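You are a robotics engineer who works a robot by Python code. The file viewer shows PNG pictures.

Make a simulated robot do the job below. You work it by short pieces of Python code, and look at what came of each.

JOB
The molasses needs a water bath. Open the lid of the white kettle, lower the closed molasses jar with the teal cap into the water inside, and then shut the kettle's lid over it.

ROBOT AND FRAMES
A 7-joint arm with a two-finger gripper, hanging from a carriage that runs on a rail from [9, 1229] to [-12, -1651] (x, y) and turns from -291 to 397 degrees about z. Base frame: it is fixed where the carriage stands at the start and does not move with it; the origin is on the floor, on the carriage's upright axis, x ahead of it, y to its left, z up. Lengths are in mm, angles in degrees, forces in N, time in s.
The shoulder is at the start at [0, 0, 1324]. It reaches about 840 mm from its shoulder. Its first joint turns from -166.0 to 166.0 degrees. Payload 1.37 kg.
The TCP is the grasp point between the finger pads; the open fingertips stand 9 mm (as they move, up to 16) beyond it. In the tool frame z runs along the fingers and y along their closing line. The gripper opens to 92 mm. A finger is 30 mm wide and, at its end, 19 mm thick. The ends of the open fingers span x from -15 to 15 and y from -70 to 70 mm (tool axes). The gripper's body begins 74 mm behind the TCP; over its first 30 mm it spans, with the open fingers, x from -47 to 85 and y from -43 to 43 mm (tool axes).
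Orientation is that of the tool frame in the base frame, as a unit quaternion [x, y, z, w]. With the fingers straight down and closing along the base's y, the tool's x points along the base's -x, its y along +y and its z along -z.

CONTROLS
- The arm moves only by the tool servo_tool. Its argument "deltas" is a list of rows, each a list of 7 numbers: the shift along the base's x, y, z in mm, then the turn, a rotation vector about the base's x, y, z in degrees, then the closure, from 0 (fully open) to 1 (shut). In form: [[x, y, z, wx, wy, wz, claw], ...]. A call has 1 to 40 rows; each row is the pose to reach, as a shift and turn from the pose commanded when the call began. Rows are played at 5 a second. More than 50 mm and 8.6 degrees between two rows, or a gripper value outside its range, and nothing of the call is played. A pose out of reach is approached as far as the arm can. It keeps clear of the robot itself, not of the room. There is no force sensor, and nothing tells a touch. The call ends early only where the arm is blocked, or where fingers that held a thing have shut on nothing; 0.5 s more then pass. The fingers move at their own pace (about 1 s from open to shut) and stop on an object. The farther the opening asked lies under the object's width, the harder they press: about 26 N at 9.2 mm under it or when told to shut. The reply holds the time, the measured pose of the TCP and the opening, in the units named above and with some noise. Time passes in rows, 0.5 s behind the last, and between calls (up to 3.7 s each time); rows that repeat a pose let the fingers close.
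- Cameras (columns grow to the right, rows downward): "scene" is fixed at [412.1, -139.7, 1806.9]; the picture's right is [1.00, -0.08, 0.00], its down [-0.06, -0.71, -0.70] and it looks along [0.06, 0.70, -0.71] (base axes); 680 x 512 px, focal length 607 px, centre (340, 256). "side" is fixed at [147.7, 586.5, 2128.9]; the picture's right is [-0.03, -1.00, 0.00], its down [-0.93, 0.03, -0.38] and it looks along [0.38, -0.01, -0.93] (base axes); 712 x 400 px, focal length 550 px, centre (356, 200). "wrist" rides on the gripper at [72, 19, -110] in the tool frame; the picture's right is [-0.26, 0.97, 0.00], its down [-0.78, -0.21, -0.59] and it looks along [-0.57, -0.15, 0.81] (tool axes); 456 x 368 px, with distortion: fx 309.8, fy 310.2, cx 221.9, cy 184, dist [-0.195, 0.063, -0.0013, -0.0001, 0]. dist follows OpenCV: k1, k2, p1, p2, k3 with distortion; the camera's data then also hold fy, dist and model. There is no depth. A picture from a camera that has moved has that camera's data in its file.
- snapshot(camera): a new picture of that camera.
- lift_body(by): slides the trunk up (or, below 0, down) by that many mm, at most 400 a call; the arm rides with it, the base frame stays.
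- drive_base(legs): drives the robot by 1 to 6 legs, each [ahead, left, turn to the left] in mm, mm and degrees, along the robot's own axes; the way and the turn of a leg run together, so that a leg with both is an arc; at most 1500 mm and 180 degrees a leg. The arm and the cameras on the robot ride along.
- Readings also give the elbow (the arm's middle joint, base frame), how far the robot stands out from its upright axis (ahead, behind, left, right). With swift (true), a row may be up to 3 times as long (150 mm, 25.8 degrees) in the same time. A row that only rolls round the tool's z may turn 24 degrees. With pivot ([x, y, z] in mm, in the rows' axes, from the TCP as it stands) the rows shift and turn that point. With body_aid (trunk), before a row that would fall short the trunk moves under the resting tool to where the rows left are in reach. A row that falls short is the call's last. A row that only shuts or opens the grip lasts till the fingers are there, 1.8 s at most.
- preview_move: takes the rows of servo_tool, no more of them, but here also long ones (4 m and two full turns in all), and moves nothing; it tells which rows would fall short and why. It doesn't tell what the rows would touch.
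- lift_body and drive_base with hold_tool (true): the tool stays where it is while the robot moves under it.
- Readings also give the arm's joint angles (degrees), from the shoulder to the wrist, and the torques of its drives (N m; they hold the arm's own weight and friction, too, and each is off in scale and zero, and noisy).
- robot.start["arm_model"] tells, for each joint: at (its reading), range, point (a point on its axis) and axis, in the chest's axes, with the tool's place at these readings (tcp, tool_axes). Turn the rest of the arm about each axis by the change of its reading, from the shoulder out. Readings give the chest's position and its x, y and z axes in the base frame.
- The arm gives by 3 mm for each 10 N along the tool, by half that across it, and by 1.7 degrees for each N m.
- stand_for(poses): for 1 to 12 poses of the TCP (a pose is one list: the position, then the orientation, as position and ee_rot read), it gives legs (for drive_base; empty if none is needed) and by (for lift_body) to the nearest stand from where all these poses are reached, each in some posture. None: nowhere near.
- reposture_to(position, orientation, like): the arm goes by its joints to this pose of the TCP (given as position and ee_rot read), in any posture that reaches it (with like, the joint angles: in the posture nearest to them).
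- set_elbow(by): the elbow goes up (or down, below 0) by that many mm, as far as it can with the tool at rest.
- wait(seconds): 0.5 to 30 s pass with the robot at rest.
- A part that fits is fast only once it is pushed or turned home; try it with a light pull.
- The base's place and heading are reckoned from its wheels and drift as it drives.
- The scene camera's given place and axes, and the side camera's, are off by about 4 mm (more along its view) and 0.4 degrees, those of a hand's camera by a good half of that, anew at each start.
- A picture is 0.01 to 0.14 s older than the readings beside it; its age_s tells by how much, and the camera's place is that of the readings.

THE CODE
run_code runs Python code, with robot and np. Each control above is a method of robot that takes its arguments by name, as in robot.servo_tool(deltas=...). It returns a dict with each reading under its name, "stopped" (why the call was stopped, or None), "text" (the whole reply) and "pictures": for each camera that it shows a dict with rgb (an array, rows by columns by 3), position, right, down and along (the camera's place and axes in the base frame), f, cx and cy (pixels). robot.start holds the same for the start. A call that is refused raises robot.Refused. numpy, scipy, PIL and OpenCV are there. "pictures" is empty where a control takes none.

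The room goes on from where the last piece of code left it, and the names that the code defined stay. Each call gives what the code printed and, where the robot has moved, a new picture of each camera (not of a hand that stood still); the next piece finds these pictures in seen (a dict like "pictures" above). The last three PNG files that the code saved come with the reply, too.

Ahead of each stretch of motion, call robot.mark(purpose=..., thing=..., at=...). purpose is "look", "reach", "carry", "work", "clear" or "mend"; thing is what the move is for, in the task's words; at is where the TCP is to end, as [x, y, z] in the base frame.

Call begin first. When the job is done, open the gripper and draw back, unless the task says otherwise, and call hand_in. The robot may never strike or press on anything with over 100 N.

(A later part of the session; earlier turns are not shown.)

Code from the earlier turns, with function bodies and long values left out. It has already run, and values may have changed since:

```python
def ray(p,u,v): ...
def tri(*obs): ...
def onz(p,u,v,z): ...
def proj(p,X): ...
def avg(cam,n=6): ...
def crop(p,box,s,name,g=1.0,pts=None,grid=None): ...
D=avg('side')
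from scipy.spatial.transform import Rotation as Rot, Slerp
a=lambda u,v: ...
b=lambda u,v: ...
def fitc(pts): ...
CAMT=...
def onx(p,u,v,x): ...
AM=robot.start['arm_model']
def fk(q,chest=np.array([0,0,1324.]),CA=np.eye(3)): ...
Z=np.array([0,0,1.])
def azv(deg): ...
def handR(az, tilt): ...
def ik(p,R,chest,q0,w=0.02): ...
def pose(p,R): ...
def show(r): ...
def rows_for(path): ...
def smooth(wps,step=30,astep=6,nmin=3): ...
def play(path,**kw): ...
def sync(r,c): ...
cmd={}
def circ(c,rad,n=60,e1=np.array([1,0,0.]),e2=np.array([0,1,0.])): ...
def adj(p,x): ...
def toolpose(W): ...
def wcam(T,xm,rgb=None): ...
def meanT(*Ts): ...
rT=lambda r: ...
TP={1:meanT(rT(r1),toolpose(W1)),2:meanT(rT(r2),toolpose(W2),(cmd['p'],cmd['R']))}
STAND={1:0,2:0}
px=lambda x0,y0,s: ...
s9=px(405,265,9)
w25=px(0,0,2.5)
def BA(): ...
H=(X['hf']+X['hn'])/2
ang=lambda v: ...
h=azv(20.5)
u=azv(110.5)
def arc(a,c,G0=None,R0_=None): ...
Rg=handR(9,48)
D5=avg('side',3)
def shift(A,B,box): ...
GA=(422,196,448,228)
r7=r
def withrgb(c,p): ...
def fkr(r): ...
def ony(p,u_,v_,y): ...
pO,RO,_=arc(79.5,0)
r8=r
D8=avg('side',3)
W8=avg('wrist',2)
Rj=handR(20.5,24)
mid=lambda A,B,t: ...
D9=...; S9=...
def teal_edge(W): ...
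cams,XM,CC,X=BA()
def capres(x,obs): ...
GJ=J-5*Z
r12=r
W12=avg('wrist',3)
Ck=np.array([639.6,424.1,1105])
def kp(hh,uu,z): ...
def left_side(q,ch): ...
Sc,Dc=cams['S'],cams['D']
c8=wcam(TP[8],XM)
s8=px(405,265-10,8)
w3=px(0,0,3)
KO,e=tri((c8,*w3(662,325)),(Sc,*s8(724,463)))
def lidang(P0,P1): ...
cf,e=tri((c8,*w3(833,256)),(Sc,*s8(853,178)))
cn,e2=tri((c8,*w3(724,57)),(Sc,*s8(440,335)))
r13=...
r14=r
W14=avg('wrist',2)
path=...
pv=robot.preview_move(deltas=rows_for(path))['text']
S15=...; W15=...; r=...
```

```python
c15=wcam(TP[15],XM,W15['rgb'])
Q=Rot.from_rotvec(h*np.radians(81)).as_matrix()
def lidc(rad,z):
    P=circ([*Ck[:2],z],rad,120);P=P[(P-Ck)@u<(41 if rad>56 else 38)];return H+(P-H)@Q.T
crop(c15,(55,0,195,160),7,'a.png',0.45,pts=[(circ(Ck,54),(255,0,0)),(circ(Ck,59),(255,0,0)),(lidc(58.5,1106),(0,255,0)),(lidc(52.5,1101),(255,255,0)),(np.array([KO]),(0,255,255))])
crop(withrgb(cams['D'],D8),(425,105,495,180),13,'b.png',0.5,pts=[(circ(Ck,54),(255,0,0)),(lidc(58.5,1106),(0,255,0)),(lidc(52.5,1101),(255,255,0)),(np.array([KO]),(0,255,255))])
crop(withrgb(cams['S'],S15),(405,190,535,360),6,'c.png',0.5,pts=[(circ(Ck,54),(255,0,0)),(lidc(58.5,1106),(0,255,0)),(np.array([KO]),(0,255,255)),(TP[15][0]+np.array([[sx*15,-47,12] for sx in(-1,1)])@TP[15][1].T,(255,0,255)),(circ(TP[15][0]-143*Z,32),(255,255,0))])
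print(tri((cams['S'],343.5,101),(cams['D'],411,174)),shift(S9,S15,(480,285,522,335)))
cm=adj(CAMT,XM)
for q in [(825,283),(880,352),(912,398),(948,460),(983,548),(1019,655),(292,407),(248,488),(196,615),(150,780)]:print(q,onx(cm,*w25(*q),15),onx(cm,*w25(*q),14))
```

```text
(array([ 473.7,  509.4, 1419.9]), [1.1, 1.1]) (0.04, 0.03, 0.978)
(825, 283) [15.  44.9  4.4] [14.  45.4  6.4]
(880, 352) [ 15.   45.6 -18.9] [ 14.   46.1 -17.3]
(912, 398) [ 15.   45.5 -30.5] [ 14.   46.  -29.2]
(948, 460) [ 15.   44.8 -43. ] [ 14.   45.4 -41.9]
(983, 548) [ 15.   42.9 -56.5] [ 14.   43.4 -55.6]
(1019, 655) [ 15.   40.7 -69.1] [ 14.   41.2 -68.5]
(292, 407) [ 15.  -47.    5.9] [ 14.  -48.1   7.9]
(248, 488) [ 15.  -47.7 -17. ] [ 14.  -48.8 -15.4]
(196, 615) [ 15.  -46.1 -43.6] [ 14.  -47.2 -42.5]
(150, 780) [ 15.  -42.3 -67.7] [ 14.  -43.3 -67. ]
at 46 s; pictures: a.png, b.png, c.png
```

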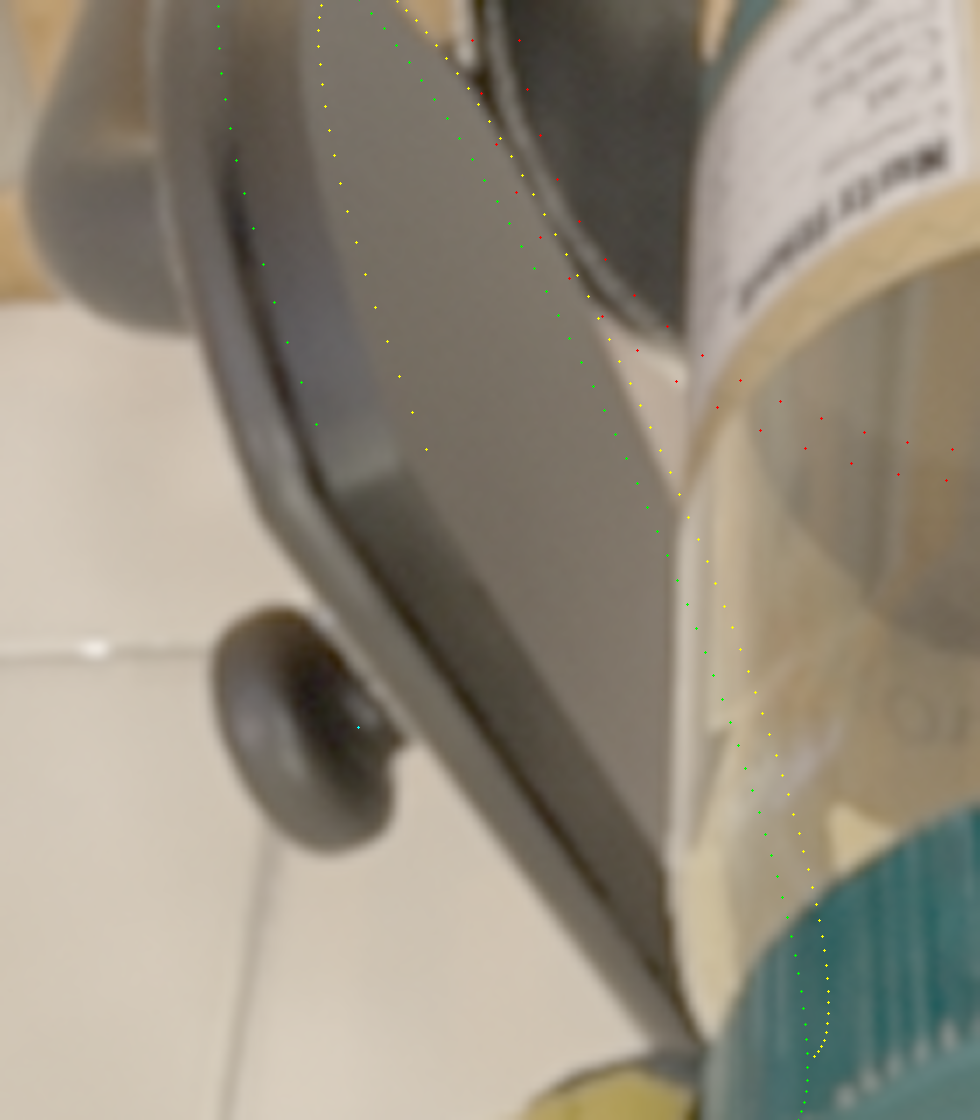

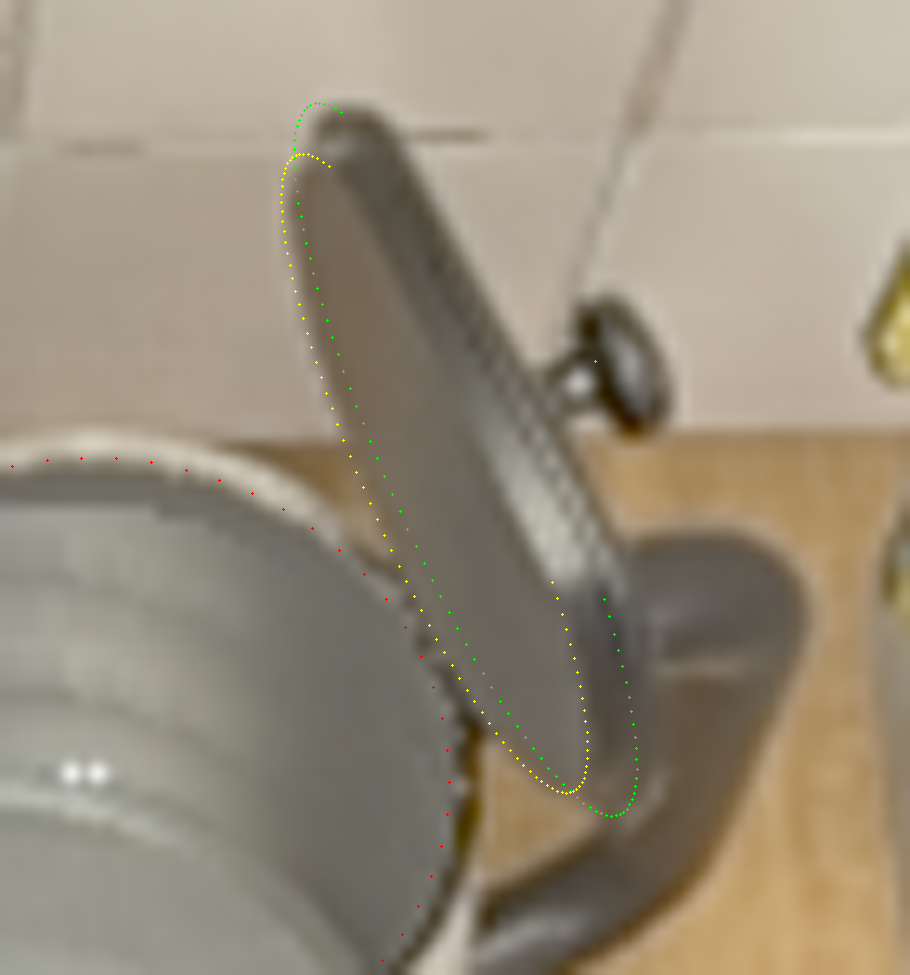

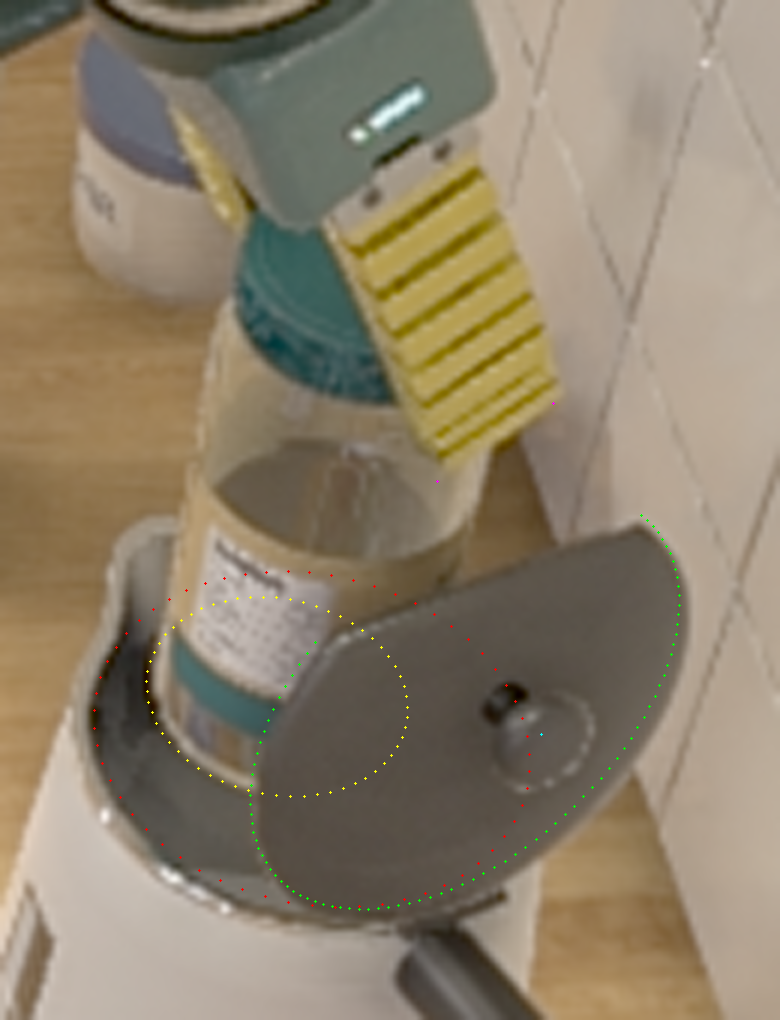

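```python
Ck0=np.array([639.6,424.1,1105])
def silh(c,q):
    o,d=ray(c,*q);t=-((o-Ck0)[:2]@d[:2])/(d[:2]@d[:2]);P_=o+t*d;return round(P_[2]),round(float(np.linalg.norm((P_-Ck0)[:2])),1)
c2=wcam(TP[2],XM)
print([silh(c2,w25(*q)) for q in [(418,335),(405,300),(385,215),(360,115),(345,30),(700,212),(683,150),(662,20)]])
print([silh(cams['S'],s9(*q)) for q in [(104,390),(75,470),(30,620),(826,520),(812,660),(795,800)]])
Ck=np.array([638.6,421.9,1105])
def rin(z,th,spout=1):
    d=1105-z
    return 54+np.interp(d,[0,6,52,190],[0,0,7,17])+spout*19*np.clip(1-d/22,0,1)*np.exp(-(th/17)**2)
def handpts(extra=0):
    P_=[]
    for z in np.arange(-74,13.1,1.5):
        y=np.interp(z,[-74,-56,-43,-18,13],[42,45,46.5,47.5,47])+extra*np.interp(z,[-74,-45,13],[0,.25,1])
        P_+=[[sx*15,sy*y,z] for sx in(-1,1) for sy in(-1,1)]
    P_+=[[sx*25,sy*43,z] for sx in(-1,1) for sy in(-1,1) for z in np.arange(-116,-73,3)]
    P_+=[[0,sy*37,z] for sy in(-1,1) for z in np.arange(-200,-116,4)]
    return np.array(P_)
def clear(p,R,extra=0,spout=1):
    P_=p+handpts(extra)@R.T;hh=(P_-Ck)@h;uu=(P_-Ck)@u;z=P_[:,2];m=z<1106
    cw=(rin(z[m],np.degrees(np.arctan2(hh[m],uu[m])),spout)-np.hypot(hh[m],uu[m])).min() if m.any() else 99
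    m=(z>1110)&(z<1210);cl=(uu[m]-(-40.5-(1205-np.minimum(z[m],1205))*0.158)).min() if m.any() else 99
    return round(float(cw),1),round(float(cl),1)
lean=lambda a:Rot.from_rotvec(-h*np.radians(a)).as_matrix()@Rj
for z,ln in [(1130,2.5),(1118,2.5),(1108,2.5),(1098,2.5),(1088,2),(1078,1.2),(1070,.6),(1062,0),(1056,0)]:
    best=max(((min(clear(kp(a_,b_,z),lean(ln),0,0.3)),a_,b_) for a_ in range(-10,22) for b_ in range(-2,9)))
    p=kp(best[1],best[2],z);print(z,ln,best,clear(p,lean(ln)),clear(p,lean(ln),0,0),clear(p,lean(ln),3.5))
```

```text
[(1096, 62.0), (1079, 65.5), (1037, 69.6), (982, 76.0), (930, 79.4), (1066, 67.7), (1034, 67.8), (963, 75.4)]
[(1100, 60.0), (1078, 63.0), (1035, 67.3), (1108, 60.0), (1073, 64.3), (1036, 68.3)]
1130 2.5 (8.4, 21, 8) (99.0, 8.4) (99.0, 8.4) (99.0, 7.4)
1118 2.5 (6.3, 13, 5) (11.0, 6.3) (2.4, 6.3) (7.5, 6.3)
1108 2.5 (3.2, -1, 2) (5.3, 3.7) (1.8, 3.7) (2.1, 3.7)
1098 2.5 (3.0, 3, 1) (3.5, 3.1) (2.1, 3.1) (0.3, 3.1)
1088 2 (2.6, 6, 1) (2.9, 2.6) (1.7, 2.6) (-0.2, 2.6)
1078 1.2 (2.5, 9, 1) (2.8, 2.5) (1.7, 2.5) (-0.3, 2.5)
1070 0.6 (2.6, 11, 1) (2.8, 2.6) (1.9, 2.6) (-0.2, 2.6)
1062 0 (2.7, 13, 1) (2.8, 2.7) (2.5, 2.7) (-0.1, 2.7)
1056 0 (3.0, 14, 1) (3.0, 3.7) (2.6, 3.7) (0.0, 3.7)
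at 46 s; pictures: none, as the robot has not moved
```

```python
cmd['p']=(2*TP[15][0]+cmd['p'])/3;print(cmd['p'],(cmd['p']-Ck)@h,(cmd['p']-Ck)@u)
robot.mark(purpose='carry',thing="molasses jar with the teal cap",at=kp(12,1,1065).tolist())
path=smooth([(kp(-10,10.5,1235),Rj,0.53),(kp(-10,10.5,1175),Rj,0.53),(kp(-8,8,1150),lean(1.8),0.53),(kp(-5,4,1128),lean(2.5),0.53)],step=13)
pv=robot.preview_move(deltas=rows_for(path))['text'];print(len(path),pv,[clear(p,R)[1] for p,R,_ in path])
if pv.startswith('every'):
    r=play(path);r16=r;W16=avg('wrist',3);S16=avg('scene',3);D16=avg('side',3)
    TP[16]=meanT(rT(r16),toolpose(W16));STAND[16]=2
    print(shift(W12,W16,(165,110,285,210)),shift(S9,S16,(480,295,512,330)),shift(S9,S16,(395,335,420,392)))
    crop(wcam(TP[16],XM,W16['rgb']),(30,0,400,260),3,'a.png',0.55,pts=[(circ(Ck,54),(255,0,0)),(circ(Ck,59),(255,0,0))])
    crop(withrgb(cams['S'],S16),(405,235,535,365),8,'c.png',0.5,pts=[(circ(Ck0,54),(255,0,0))])
```

```text
[ 629.   424.1 1263.7] -8.234382139815626 5.382178207067515
14 every row is in reach [99.0, 99.0, 99.0, 99.0, 3.9, 3.7, 3.5, 3.5, 4.1, 4.2, 4.7, 5.0, 4.9, 4.7]
stopped: None
time_s 49.2
position [632.5, 423.6, 1128.1]
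ee_rot [-0.18, 0.962, 0.014, 0.207]
opening 56.0
joint angles [-18.9, 47.2, 44.2, 19.8, -1.8, -87.3, -2.5]
joint torques [-0.27, 20.84, 15.85, 9.41, -1.29, 0.74, -0.1]
elbow [257.1, 365.6, 1258.7]
robot x, y, heading [5.1, 277.8, -0.3]
stands out [664.0, 94.0, 224.0, 94.0]
chest position [1.6, 277.6, 1324.1]
cmd [ 632.5  423.9 1128. ] err [-0.  -0.3  0.1] [-0.3  0.1  0.1]
(-0.35, -0.93, 0.809) (0.04, 0.01, 0.989) (0.02, -0.01, 0.984)
at 49 s; pictures: scene, wrist, side, a.png, c.png
```

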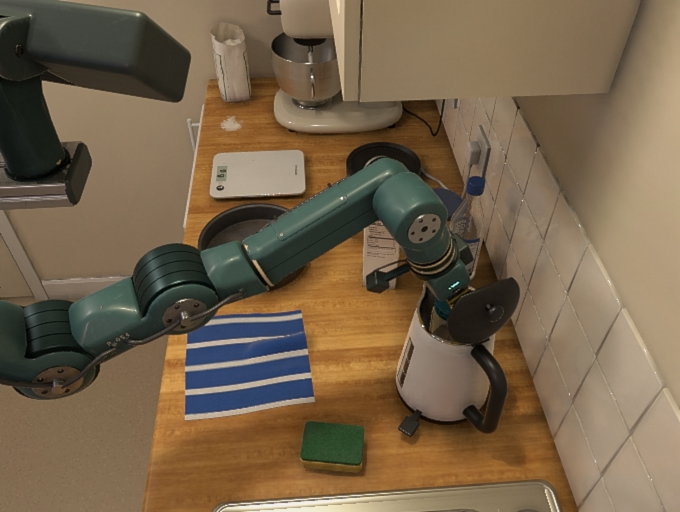

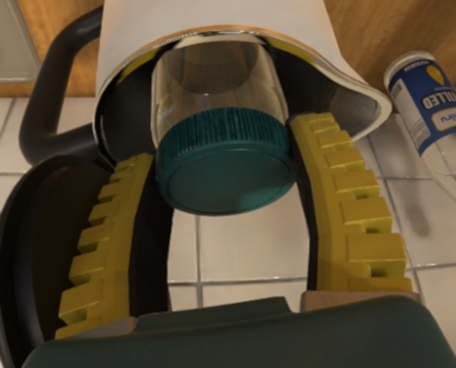

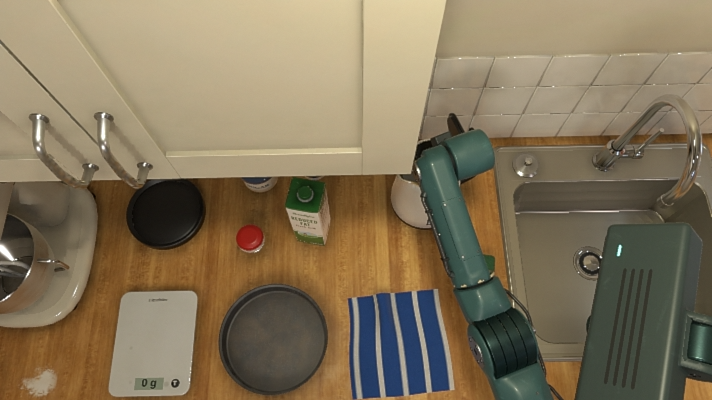

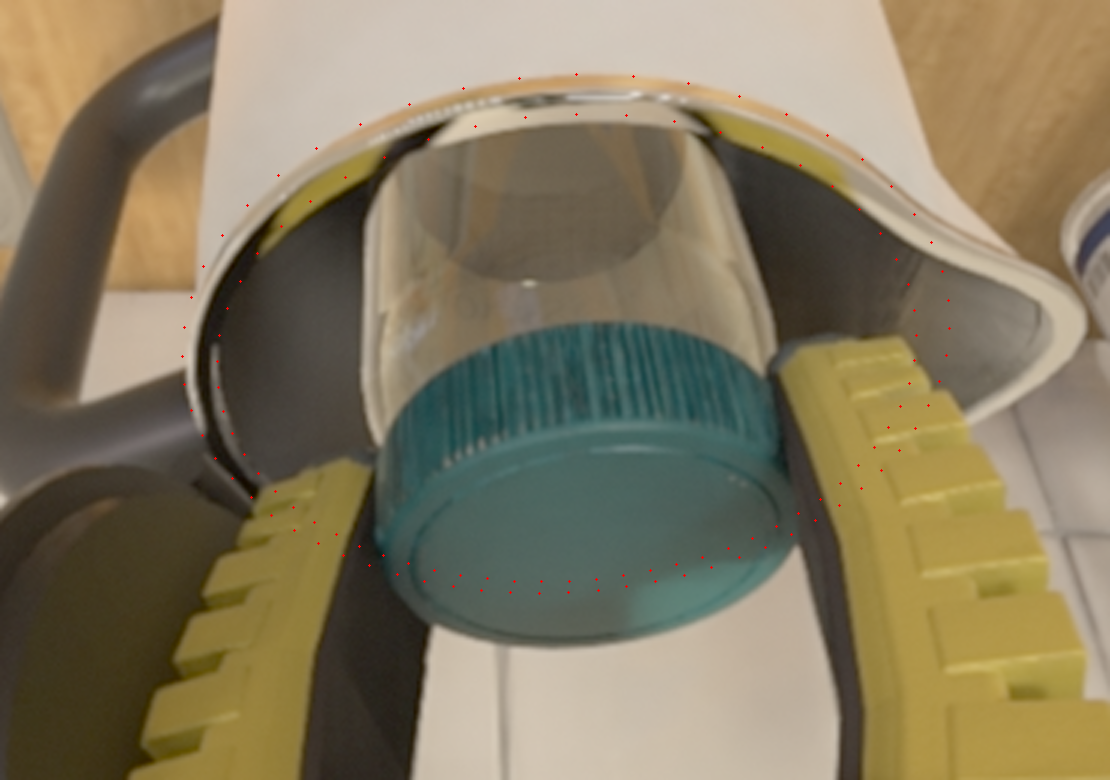

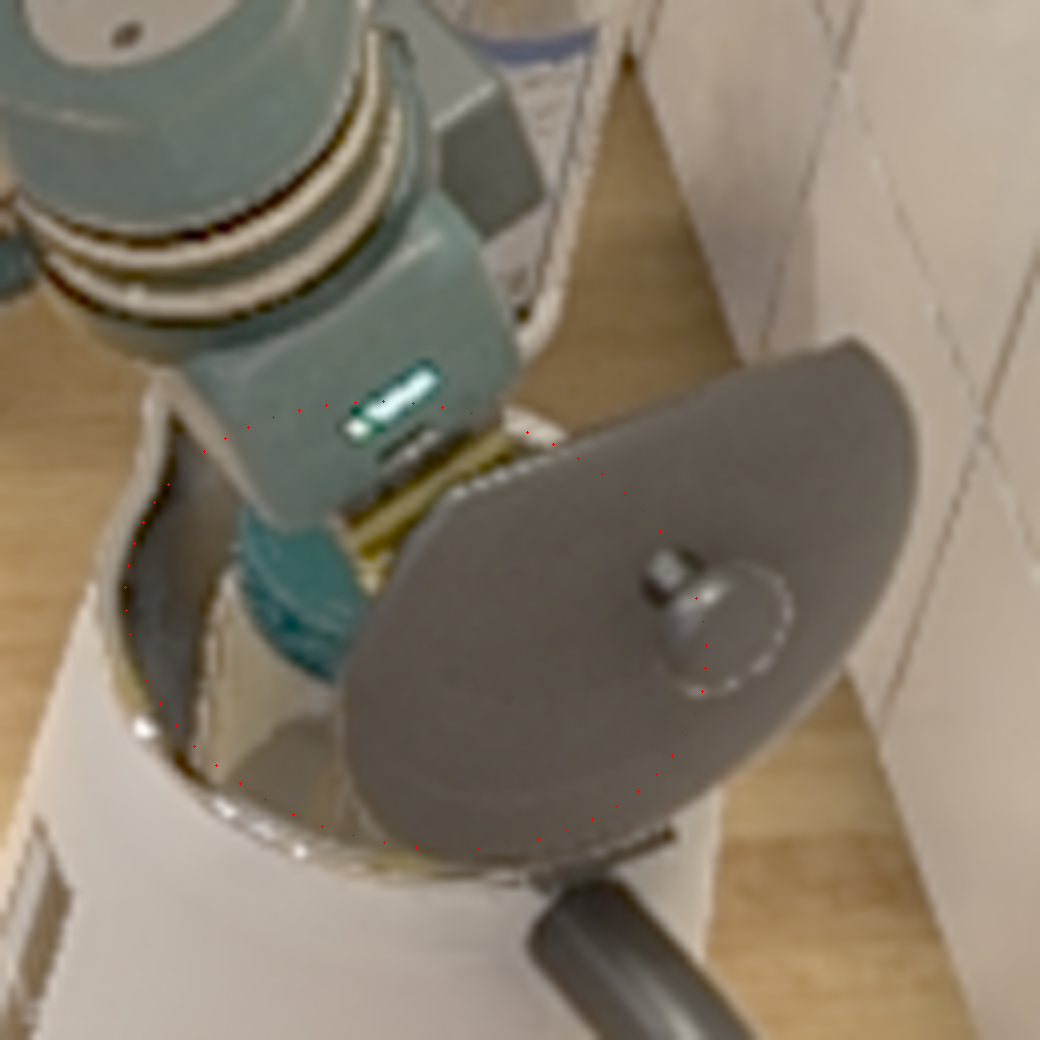

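```python
Dm=dict(cams['D']);im=(D8['rgb']+D9['rgb']+D5['rgb'])/3
print(im[178:186,425:440].mean((0,1)))
m=im[178:186,425:440].mean()
Dm['rgb']=np.clip((im-m)*5+128,0,255)
arcp=lambda z,rad:np.array([[*(Ck0[:2]+rad*azv(a)[:2]),z] for a in range(-70,30,8)])
crop(Dm,(405,150,465,195),18,'a.png',1,pts=[(arcp(950,70),(255,0,0)),(arcp(935,71),(0,255,0)),(arcp(920,71),(0,0,255))])
w3b=px(30,0,3);c16=wcam(TP[16],XM)
print(fitc([onz(c16,*w3b(*q),1105) for q in [(232,445),(220,390),(222,330),(262,252),(320,205),(370,173),(440,142),(520,127),(620,123),(740,145),(800,170)]]))
```

```text
[98.  97.6 83.7]
(array([640.7, 422.6,  55.1]), np.float64(0.4))
at 49 s; pictures: a.png
```

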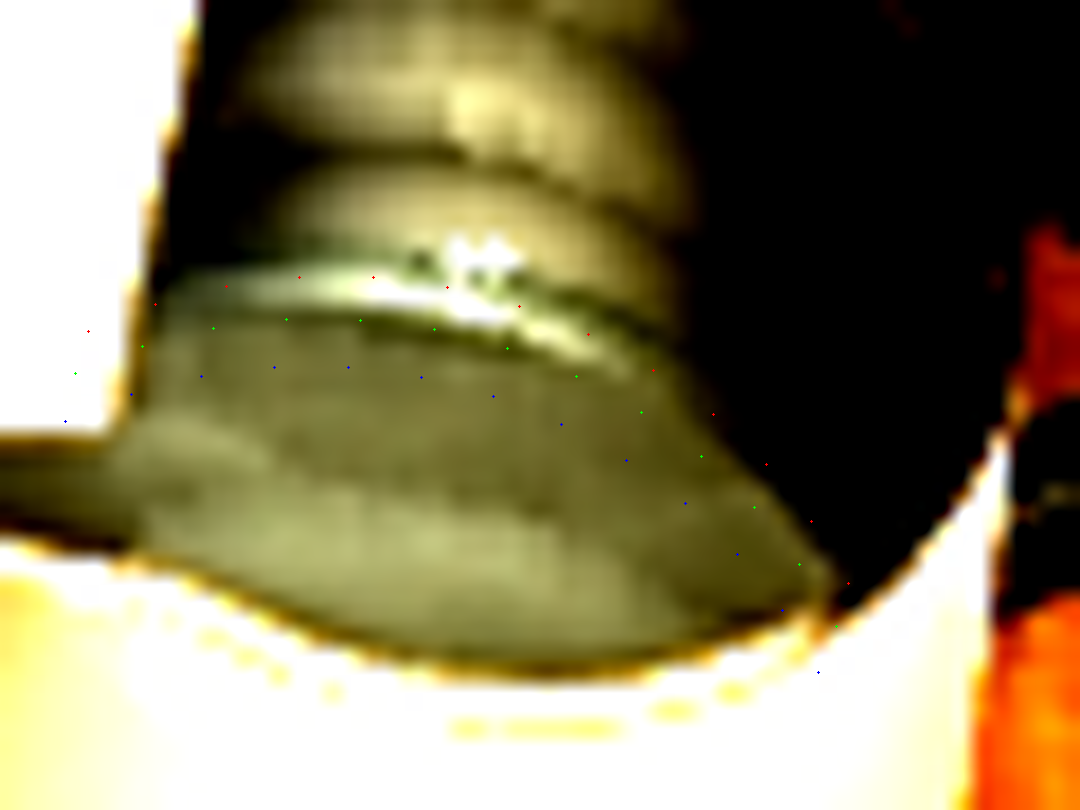

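```python
Ck=np.array([639.2,422.2,1105])
ZS=[1050,1056,1062,1070,1078,1088,1098,1108,1118,1128]
def dp(z,c=0.53):
    return (kp(np.interp(z,ZS,[14,13.5,12.5,11,9,6,3,-1,-3.5,-5.6]),np.interp(z,ZS,[1,1,1,1.2,1.3,1.4,1.6,2,2.8,4]),z),lean(np.interp(z,ZS,[0,0,0,.3,1,2,2.5,2.5,2.5,2.5])),c)
def capshift(W):
    g=lambda p:{'rgb':np.repeat(((p['rgb'][...,1]-p['rgb'][...,0])/(np.asarray(p['rgb'],float).sum(2)+20))[...,None]*255,3,2)}
    return shift(g(W16),g(W),(160,100,290,222))
robot.mark(purpose='carry',thing="molasses jar with the teal cap",at=dp(1065)[0].tolist())
r=play([dp(z) for z in (1124,1117,1109,1101,1094,1088,1083,1079,1076,1074)]);r17=r
W17=avg('wrist',2);S17=avg('scene',3)
print(toolpose(W17)[0]-cmd['p'],capshift(W17),shift(S9,S17,(480,295,512,330)),shift(S9,S17,(395,345,420,392)))
crop(wcam(meanT(rT(r),toolpose(W17)),XM,W17['rgb']),(0,0,456,368),2.5,'a.png',0.55,pts=[(circ(Ck,54),(255,0,0))])
```

```text
stopped: None
time_s 51.8
position [647.6, 425.7, 1074.9]
ee_rot [-0.175, 0.962, 0.033, 0.206]
opening 56.0
joint angles [-17.9, 50.0, 35.5, 17.6, 0.6, -79.2, -2.7]
joint torques [-0.69, 21.05, 15.4, 8.95, -1.33, 0.79, -0.13]
elbow [266.9, 362.2, 1245.8]
robot x, y, heading [5.1, 277.8, -0.3]
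stands out [679.0, 94.0, 219.0, 94.0]
chest position [1.6, 277.6, 1324.1]
cmd [ 648.1  426.9 1074. ] err [-0.5 -1.2  0.9] [ 0.2 -0.   0. ]
[ 0.8 -0.5  0.2] (-4.01, 12.23, 0.643) (0.05, -0.04, 0.984) (0.01, -0.03, 0.983)
at 52 s; pictures: scene, wrist, side, a.png
```

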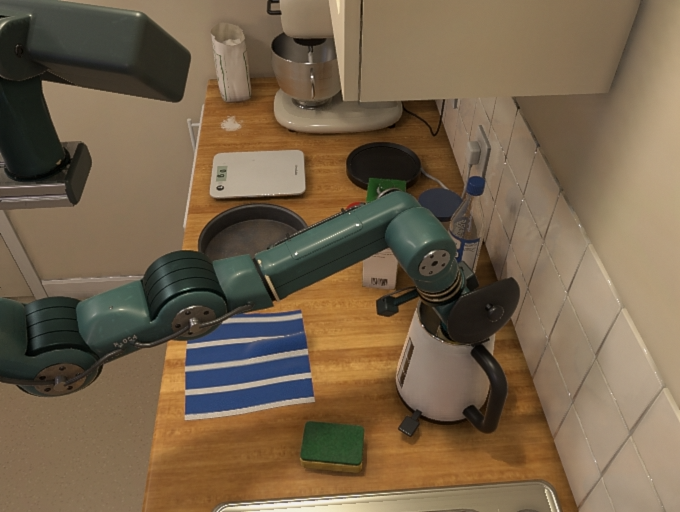

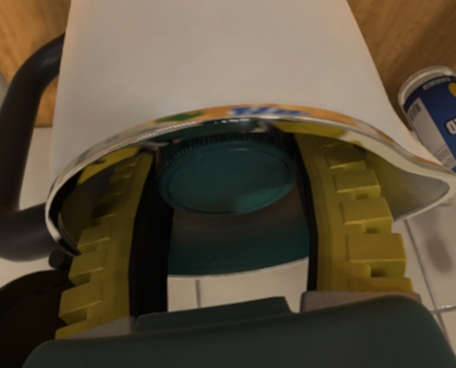

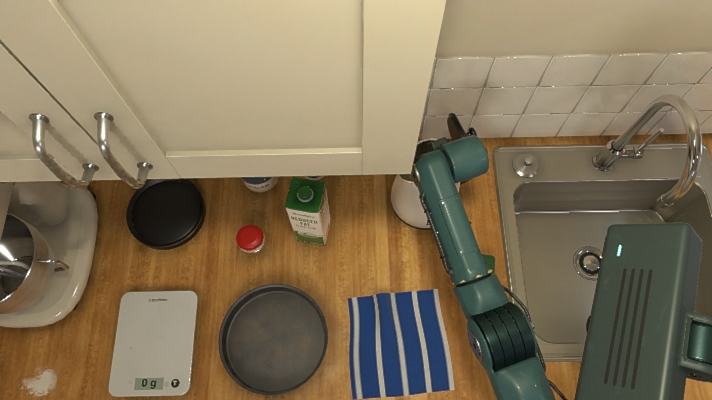

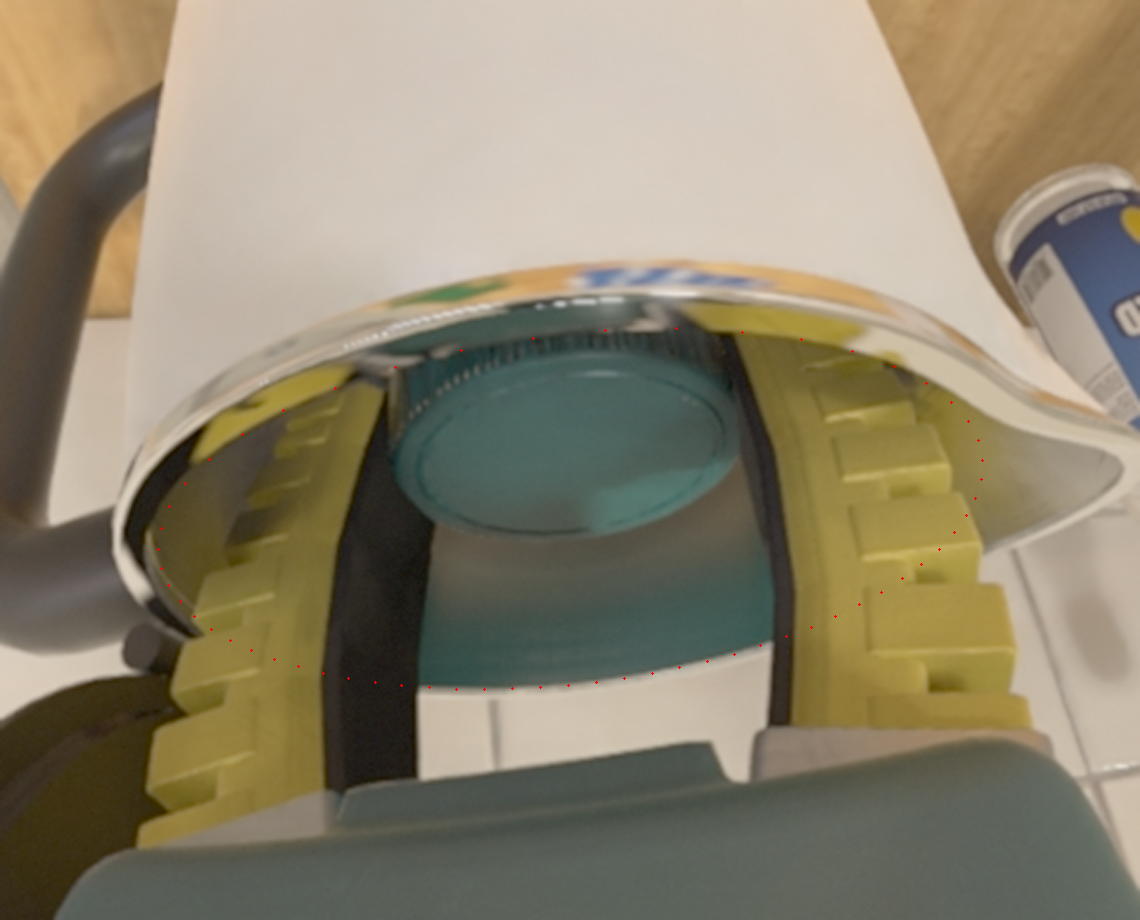

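```python
t0=np.array(r17['joint torques'])
for z in (1069.5,1065,1061,1057.5):
    r=play([dp((z+cmd['p'][2])/2),dp(z)])
    dt=np.array(r['joint torques'])-t0
    F=-(dt[1]*0.66+dt[2]*0.54+dt[3]*0.39)/(0.66**2+0.54**2+0.39**2)
    print('>>> z',z,'F',round(F,1))
    if F>2.0 or r['stopped']:break
r18=r;W18=avg('wrist',2);S18=avg('scene',3)
print(toolpose(W18)[0]-cmd['p'],shift(W17,W18,(172,175,285,220)),shift(S9,S18,(480,295,512,330)),shift(S9,S18,(395,345,420,392)))
crop(wcam(meanT(rT(r),toolpose(W18)),XM,W18['rgb']),(0,0,456,368),2.5,'a.png',0.55,pts=[(circ(Ck,54),(255,0,0))])
```

```text
stopped: None
time_s 52.6
position [649.1, 427.6, 1071.0]
ee_rot [-0.175, 0.962, 0.033, 0.206]
opening 56.0
joint angles [-18.0, 50.4, 34.7, 17.4, 0.6, -78.5, -2.7]
joint torques [-1.04, 20.6, 15.58, 9.36, -1.26, 0.71, -0.15]
elbow [265.4, 365.7, 1246.0]
robot x, y, heading [5.1, 277.7, -0.3]
stands out [680.0, 94.0, 220.0, 94.0]
chest position [1.7, 277.6, 1324.1]
cmd [ 649.2  427.2 1069.5] err [-0.1  0.4  1.5] [-0.2 -0.2  0. ]
>>> z 1069.5 F 0.0
stopped: None
time_s 53.4
position [649.4, 427.7, 1068.7]
ee_rot [-0.174, 0.963, 0.036, 0.203]
opening 56.0
joint angles [-17.8, 51.0, 33.9, 17.1, 1.1, -78.3, -2.8]
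joint torques [-0.83, 17.54, 13.02, 7.45, -0.9, 0.4, -0.13]
elbow [267.7, 362.9, 1247.5]
robot x, y, heading [5.1, 277.8, -0.3]
stands out [681.0, 94.0, 218.0, 94.0]
chest position [1.5, 278.7, 1324.4]
cmd [ 650.   427.4 1065. ] err [-0.6  0.3  3.7] [-0.   0.2 -0. ]
>>> z 1065 F 4.8
[1.4 0.8 3.9] (-0.12, 0.19, 0.982) (0.04, -0.09, 0.973) (0.01, -0.05, 0.984)
at 53 s; pictures: scene, wrist, side, a.png
```

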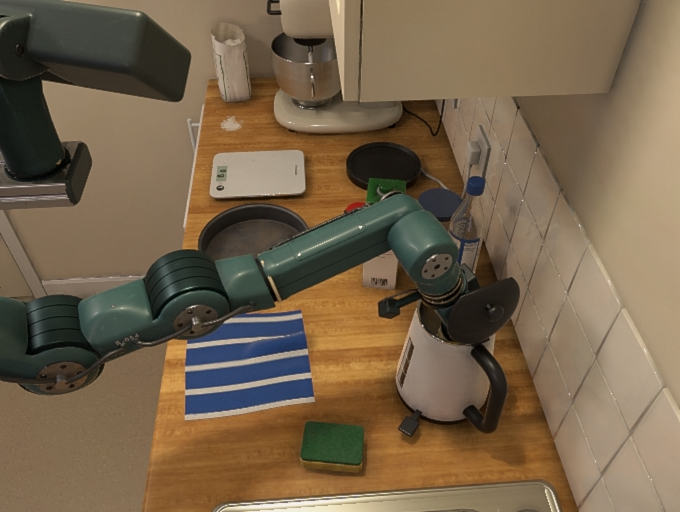

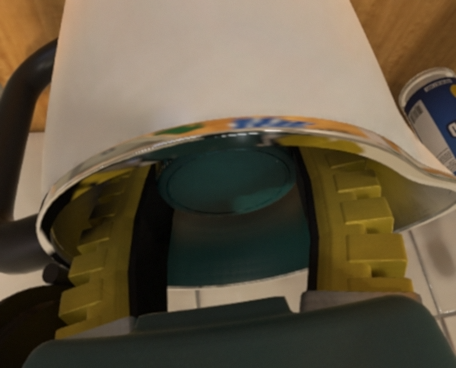

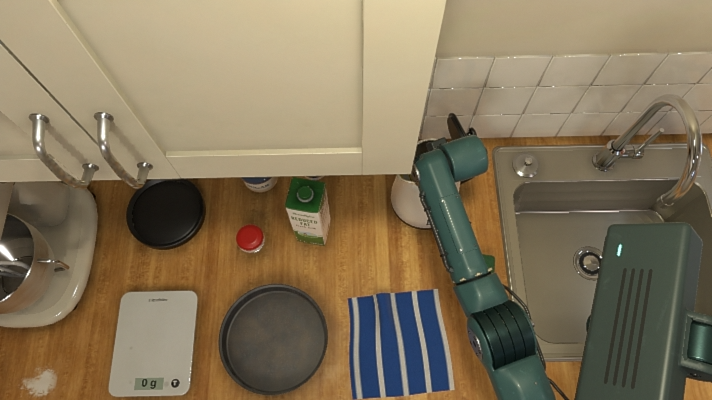

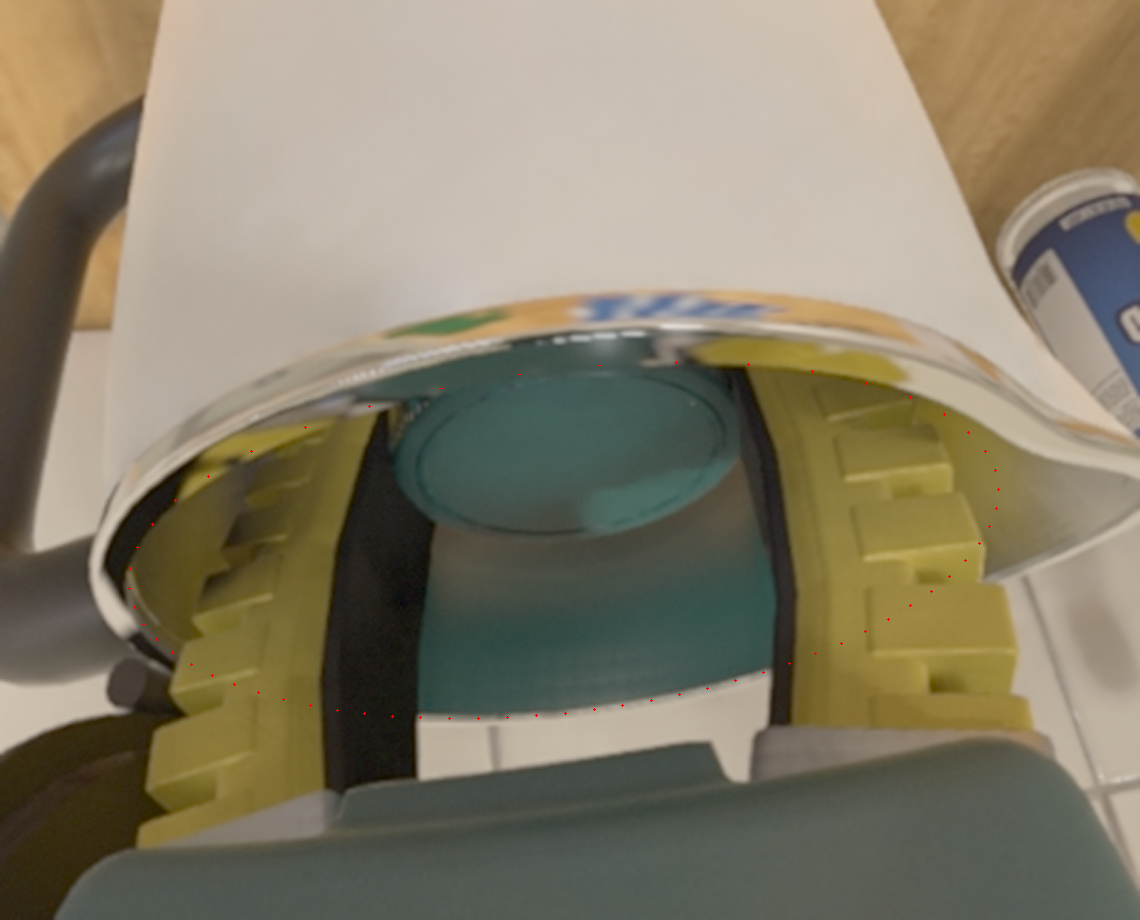

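```python
out=[]
for z,ln,ex in [(1072,.3,3),(1080,1,3),(1089,1.8,3),(1098,2.5,3),(1108,2.5,2),(1119,2.5,0)]:
    best=max(((min(clear(kp(a_,b_,z),lean(ln),ex,0.6)),a_,b_) for a_ in range(-8,14) for b_ in (1,1.5,2)))
    print(z,best);out.append((kp(best[1] if z<1115 else -7,best[2] if z<1115 else 3.5,z),lean(ln),0.325 if z<1100 else 0.42))
path=[(kp(10.5,1.2,1067),lean(0.1),0.325)]
robot.mark(purpose='clear',thing="molasses jar with the teal cap",at=kp(-30,9,1146).tolist())
path=[(cmd['p'],cmd['R'],0.325)]+out+[(kp(-13,6,1130),lean(2.5),0.48),(kp(-22,8,1140),lean(2),0.5),(kp(-30,9,1146),lean(1.5),0.5)]
print([clear(p,R) for p,R,_ in path])
r=play(path);r19=r
W19=avg('wrist',3);S19=avg('scene',3)
print(shift(S9,S19,(480,295,512,330)),shift(S9,S19,(395,345,420,392)))
TP[19]=meanT(rT(r),toolpose(W19));STAND[19]=2
JT=np.array([650.3,427.9,1074])
crop(wcam(TP[19],XM,W19['rgb']),(0,0,456,368),2.5,'a.png',0.55,pts=[(circ(Ck,54),(255,0,0)),(circ(JT,29),(255,255,0))])
crop(withrgb(cams['S'],S19),(405,235,535,365),8,'c.png',0.5,pts=[(circ(JT+Ck0-Ck,29),(255,255,0))])
```

```text
1072 (1.3, 8, 1)
1080 (1.2, 6, 1)
1089 (1.3, 3, 1)
1098 (1.6, 1, 1)
1108 (3.2, -2, 1.5)
1119 (3.2, 13, 2)
[(2.9, 2.6), (2.6, 1.7), (3.4, 1.8), (3.6, 2.2), (4.4, 3.1), (5.2, 3.2), (5.2, 4.7), (99.0, 6.4), (99.0, 6.5), (99.0, 6.1)]
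stopped: None
time_s 56.0
position [606.8, 419.9, 1148.1]
ee_rot [-0.177, 0.962, 0.023, 0.207]
opening 46.3
joint angles [-19.0, 39.6, 52.9, 25.2, -1.0, -93.6, -2.1]
joint torques [-0.83, 17.57, 12.95, 7.17, -0.97, 0.44, -0.11]
elbow [241.1, 363.0, 1246.5]
robot x, y, heading [5.1, 277.8, -0.3]
stands out [637.0, 94.0, 217.0, 94.0]
chest position [1.5, 278.6, 1324.3]
cmd [ 607.9  420.1 1146. ] err [-1.1 -0.2  2.1] [-0.2 -0.  -0. ]
(0.04, 0.02, 0.975) (0.14, -0.01, 0.974)
at 56 s; pictures: scene, wrist, side, a.png, c.png
```

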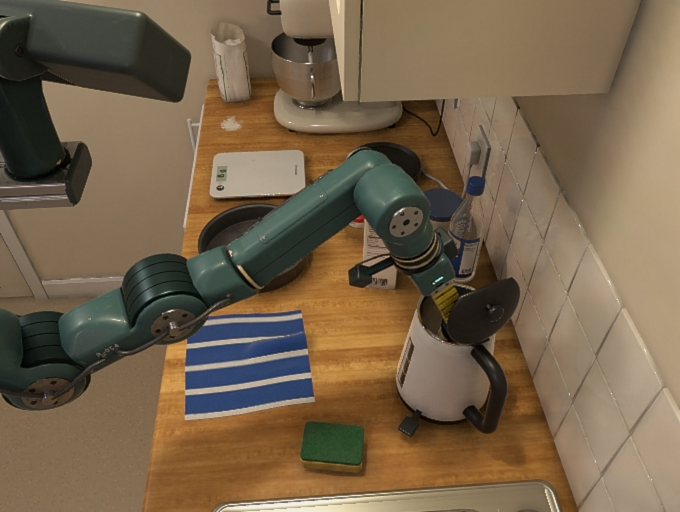

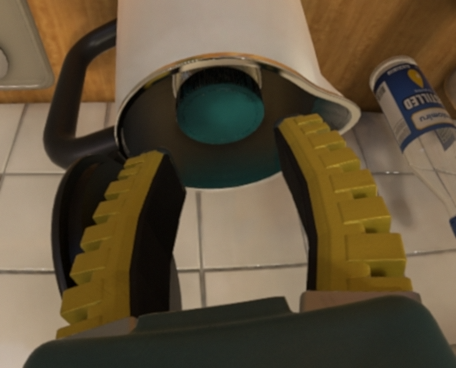

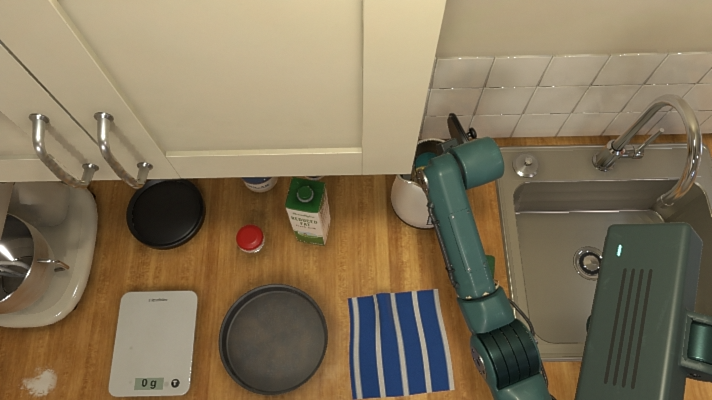

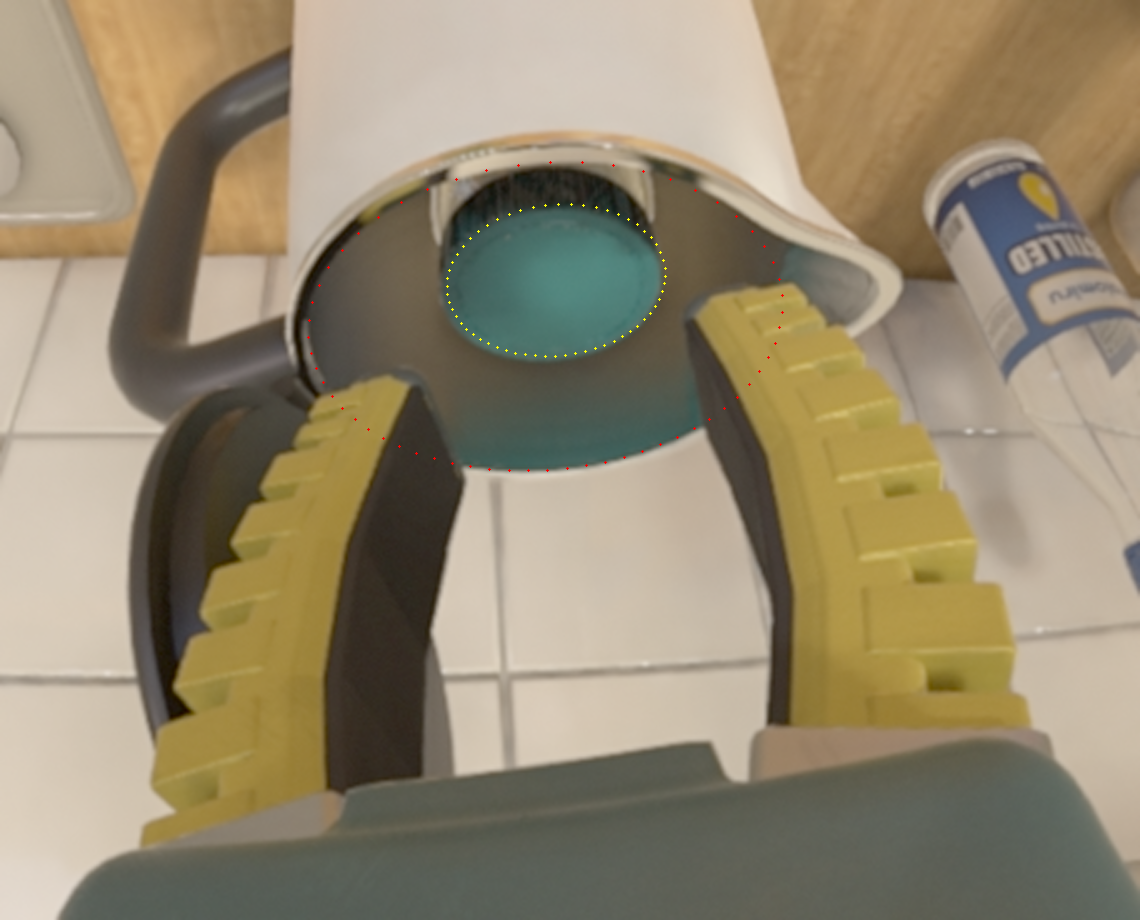

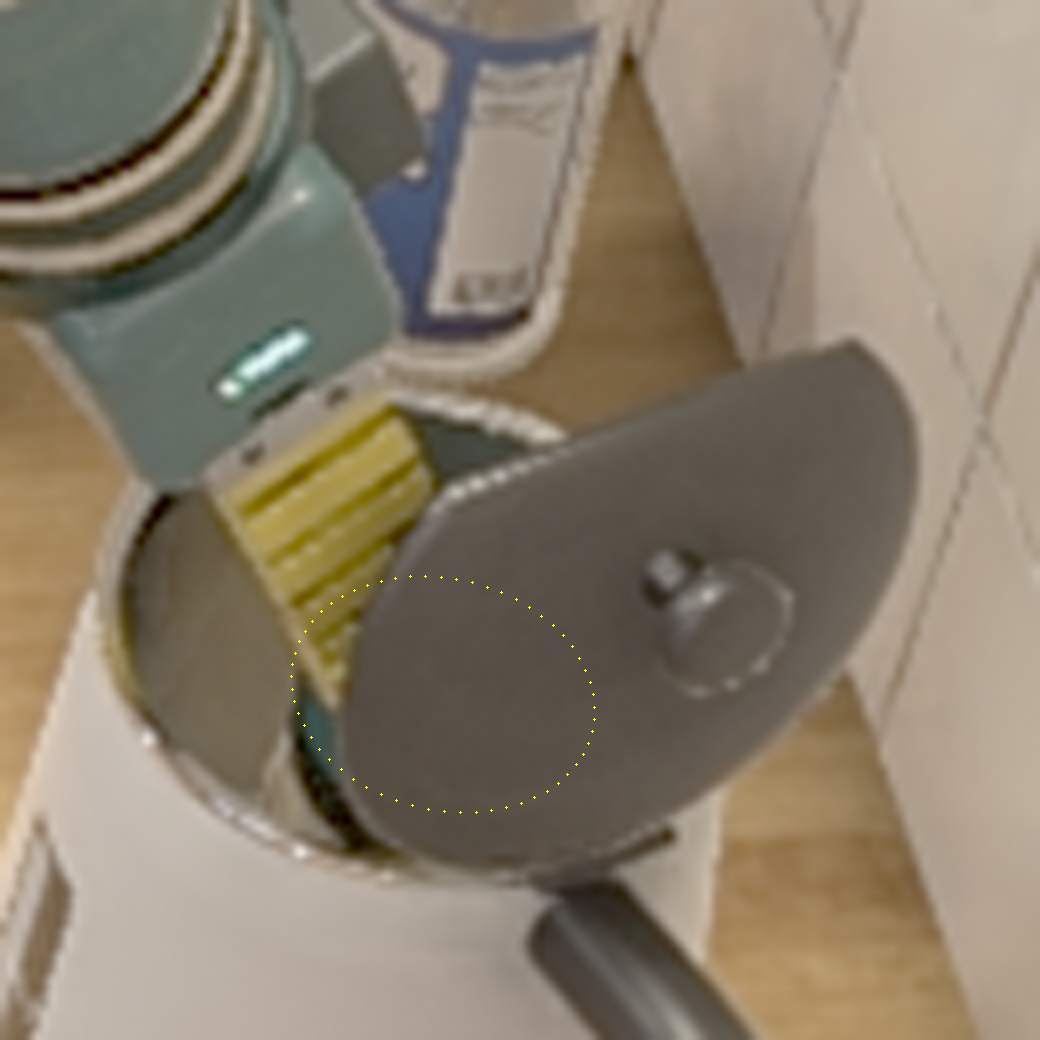

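```python
from scipy.spatial import cKDTree
cmd['p']=(2*TP[19][0]+cmd['p'])/3
dK=np.array([-0.4,-2.2,0.]);H0=H.copy();H=H0+dK;K2=X['knob']+dK
G=K2-Rg@np.array([6.,0,4.5])
lidP=np.concatenate([lidc(rad,z)  for rad,z in [(58.5,1106),(52,1101),(45,1114),(30,1117),(15,1119),(30,1101)]])
obst=np.concatenate([lidP,circ(Ck,59),circ(Ck-30*Z,65),[kp(0,-uu,1105) for uu in range(60,125,5)],KO+dK+circ([0,0,0],12,12,h,Z)-6*u])
tree=cKDTree(obst)
HP=np.concatenate([handpts(-6),[[x,y,z] for x in(60,90) for y in(3,37) for z in(-125,-95)],[[-47,y,z] for y in(-15,15) for z in(-135,-100)]])
pA,RA,_=arc(81.5,0);pre=pA-42*RA[:,2]
path=smooth([(kp(-75,10,1160),Rj,0.5),(kp(-108,-25,1178),mid(Rj,RA,0.25),0.5),(kp(-95,-85,1194),mid(Rj,RA,0.65),0.5),(kp(-55,-113,1200),mid(Rj,RA,0.93),0.5),(pre,RA,0.5)],step=24,astep=6.2)
dist=[round(tree.query(p+HP@R.T)[0].min()) for p,R,_ in path]
pv=robot.preview_move(deltas=rows_for(path))['text'];print(len(path),pv,dist)
print(robot.preview_move(deltas=rows_for(path[3::3]+[arc(a,.9) for a in (81.5,70,55,40,25,10,-1)]))['text'])
if pv.startswith('every') and min(dist[3:])>10:
    robot.mark(purpose='reach',thing="knob of the white kettle's lid",at=pA.tolist())
    r=play(path);r20=r;W20=avg('wrist',3);D20=avg('side',4)
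    TP[20]=meanT(rT(r),toolpose(W20))
    Qa=Rot.from_rotvec(h*np.radians(81.5)).as_matrix();KA=H+Qa@(K2-H)
    c20=wcam(TP[20],XM,W20['rgb'])
    crop(c20,(60,0,360,240),4,'a.png',0.55,pts=[(KA+circ([0,0,0],12,24,h,Qa@u),(0,255,0)),(np.array([X['hn']+dK,X['hf']+dK,KA]),(255,0,0))])
    crop(D20,(385,108,505,238),8,'c.png',0.6)
    print(shift(D,D20,GA),shift(D8,D20,(443,110,462,140)))
```

```text
20 every row is in reach [8, 12, 15, 17, 18, 24, 34, 41, 47, 41, 33, 30, 32, 37, 39, 40, 44, 47, 40, 33]
every row is in reach
stopped: None
time_s 60.5
position [648.0, 311.4, 1197.0]
ee_rot [0.199, 0.764, 0.597, 0.143]
opening 46.3
joint angles [14.3, 41.9, 46.0, 22.2, 71.8, -82.4, 24.1]
joint torques [-0.62, 17.46, 13.75, 8.2, 0.83, 0.5, -0.07]
elbow [257.0, 214.2, 1237.0]
robot x, y, heading [5.1, 277.7, -0.3]
stands out [672.0, 94.0, 123.0, 212.0]
chest position [1.6, 278.6, 1324.3]
cmd [ 648.3  310.1 1196.5] err [-0.3  1.3  0.5] [-0.1 -0.1  0.2]
(-0.02, -0.13, 0.996) (0.07, 0.0, 0.999)
at 60 s; pictures: scene, wrist, side, a.png, c.png
```

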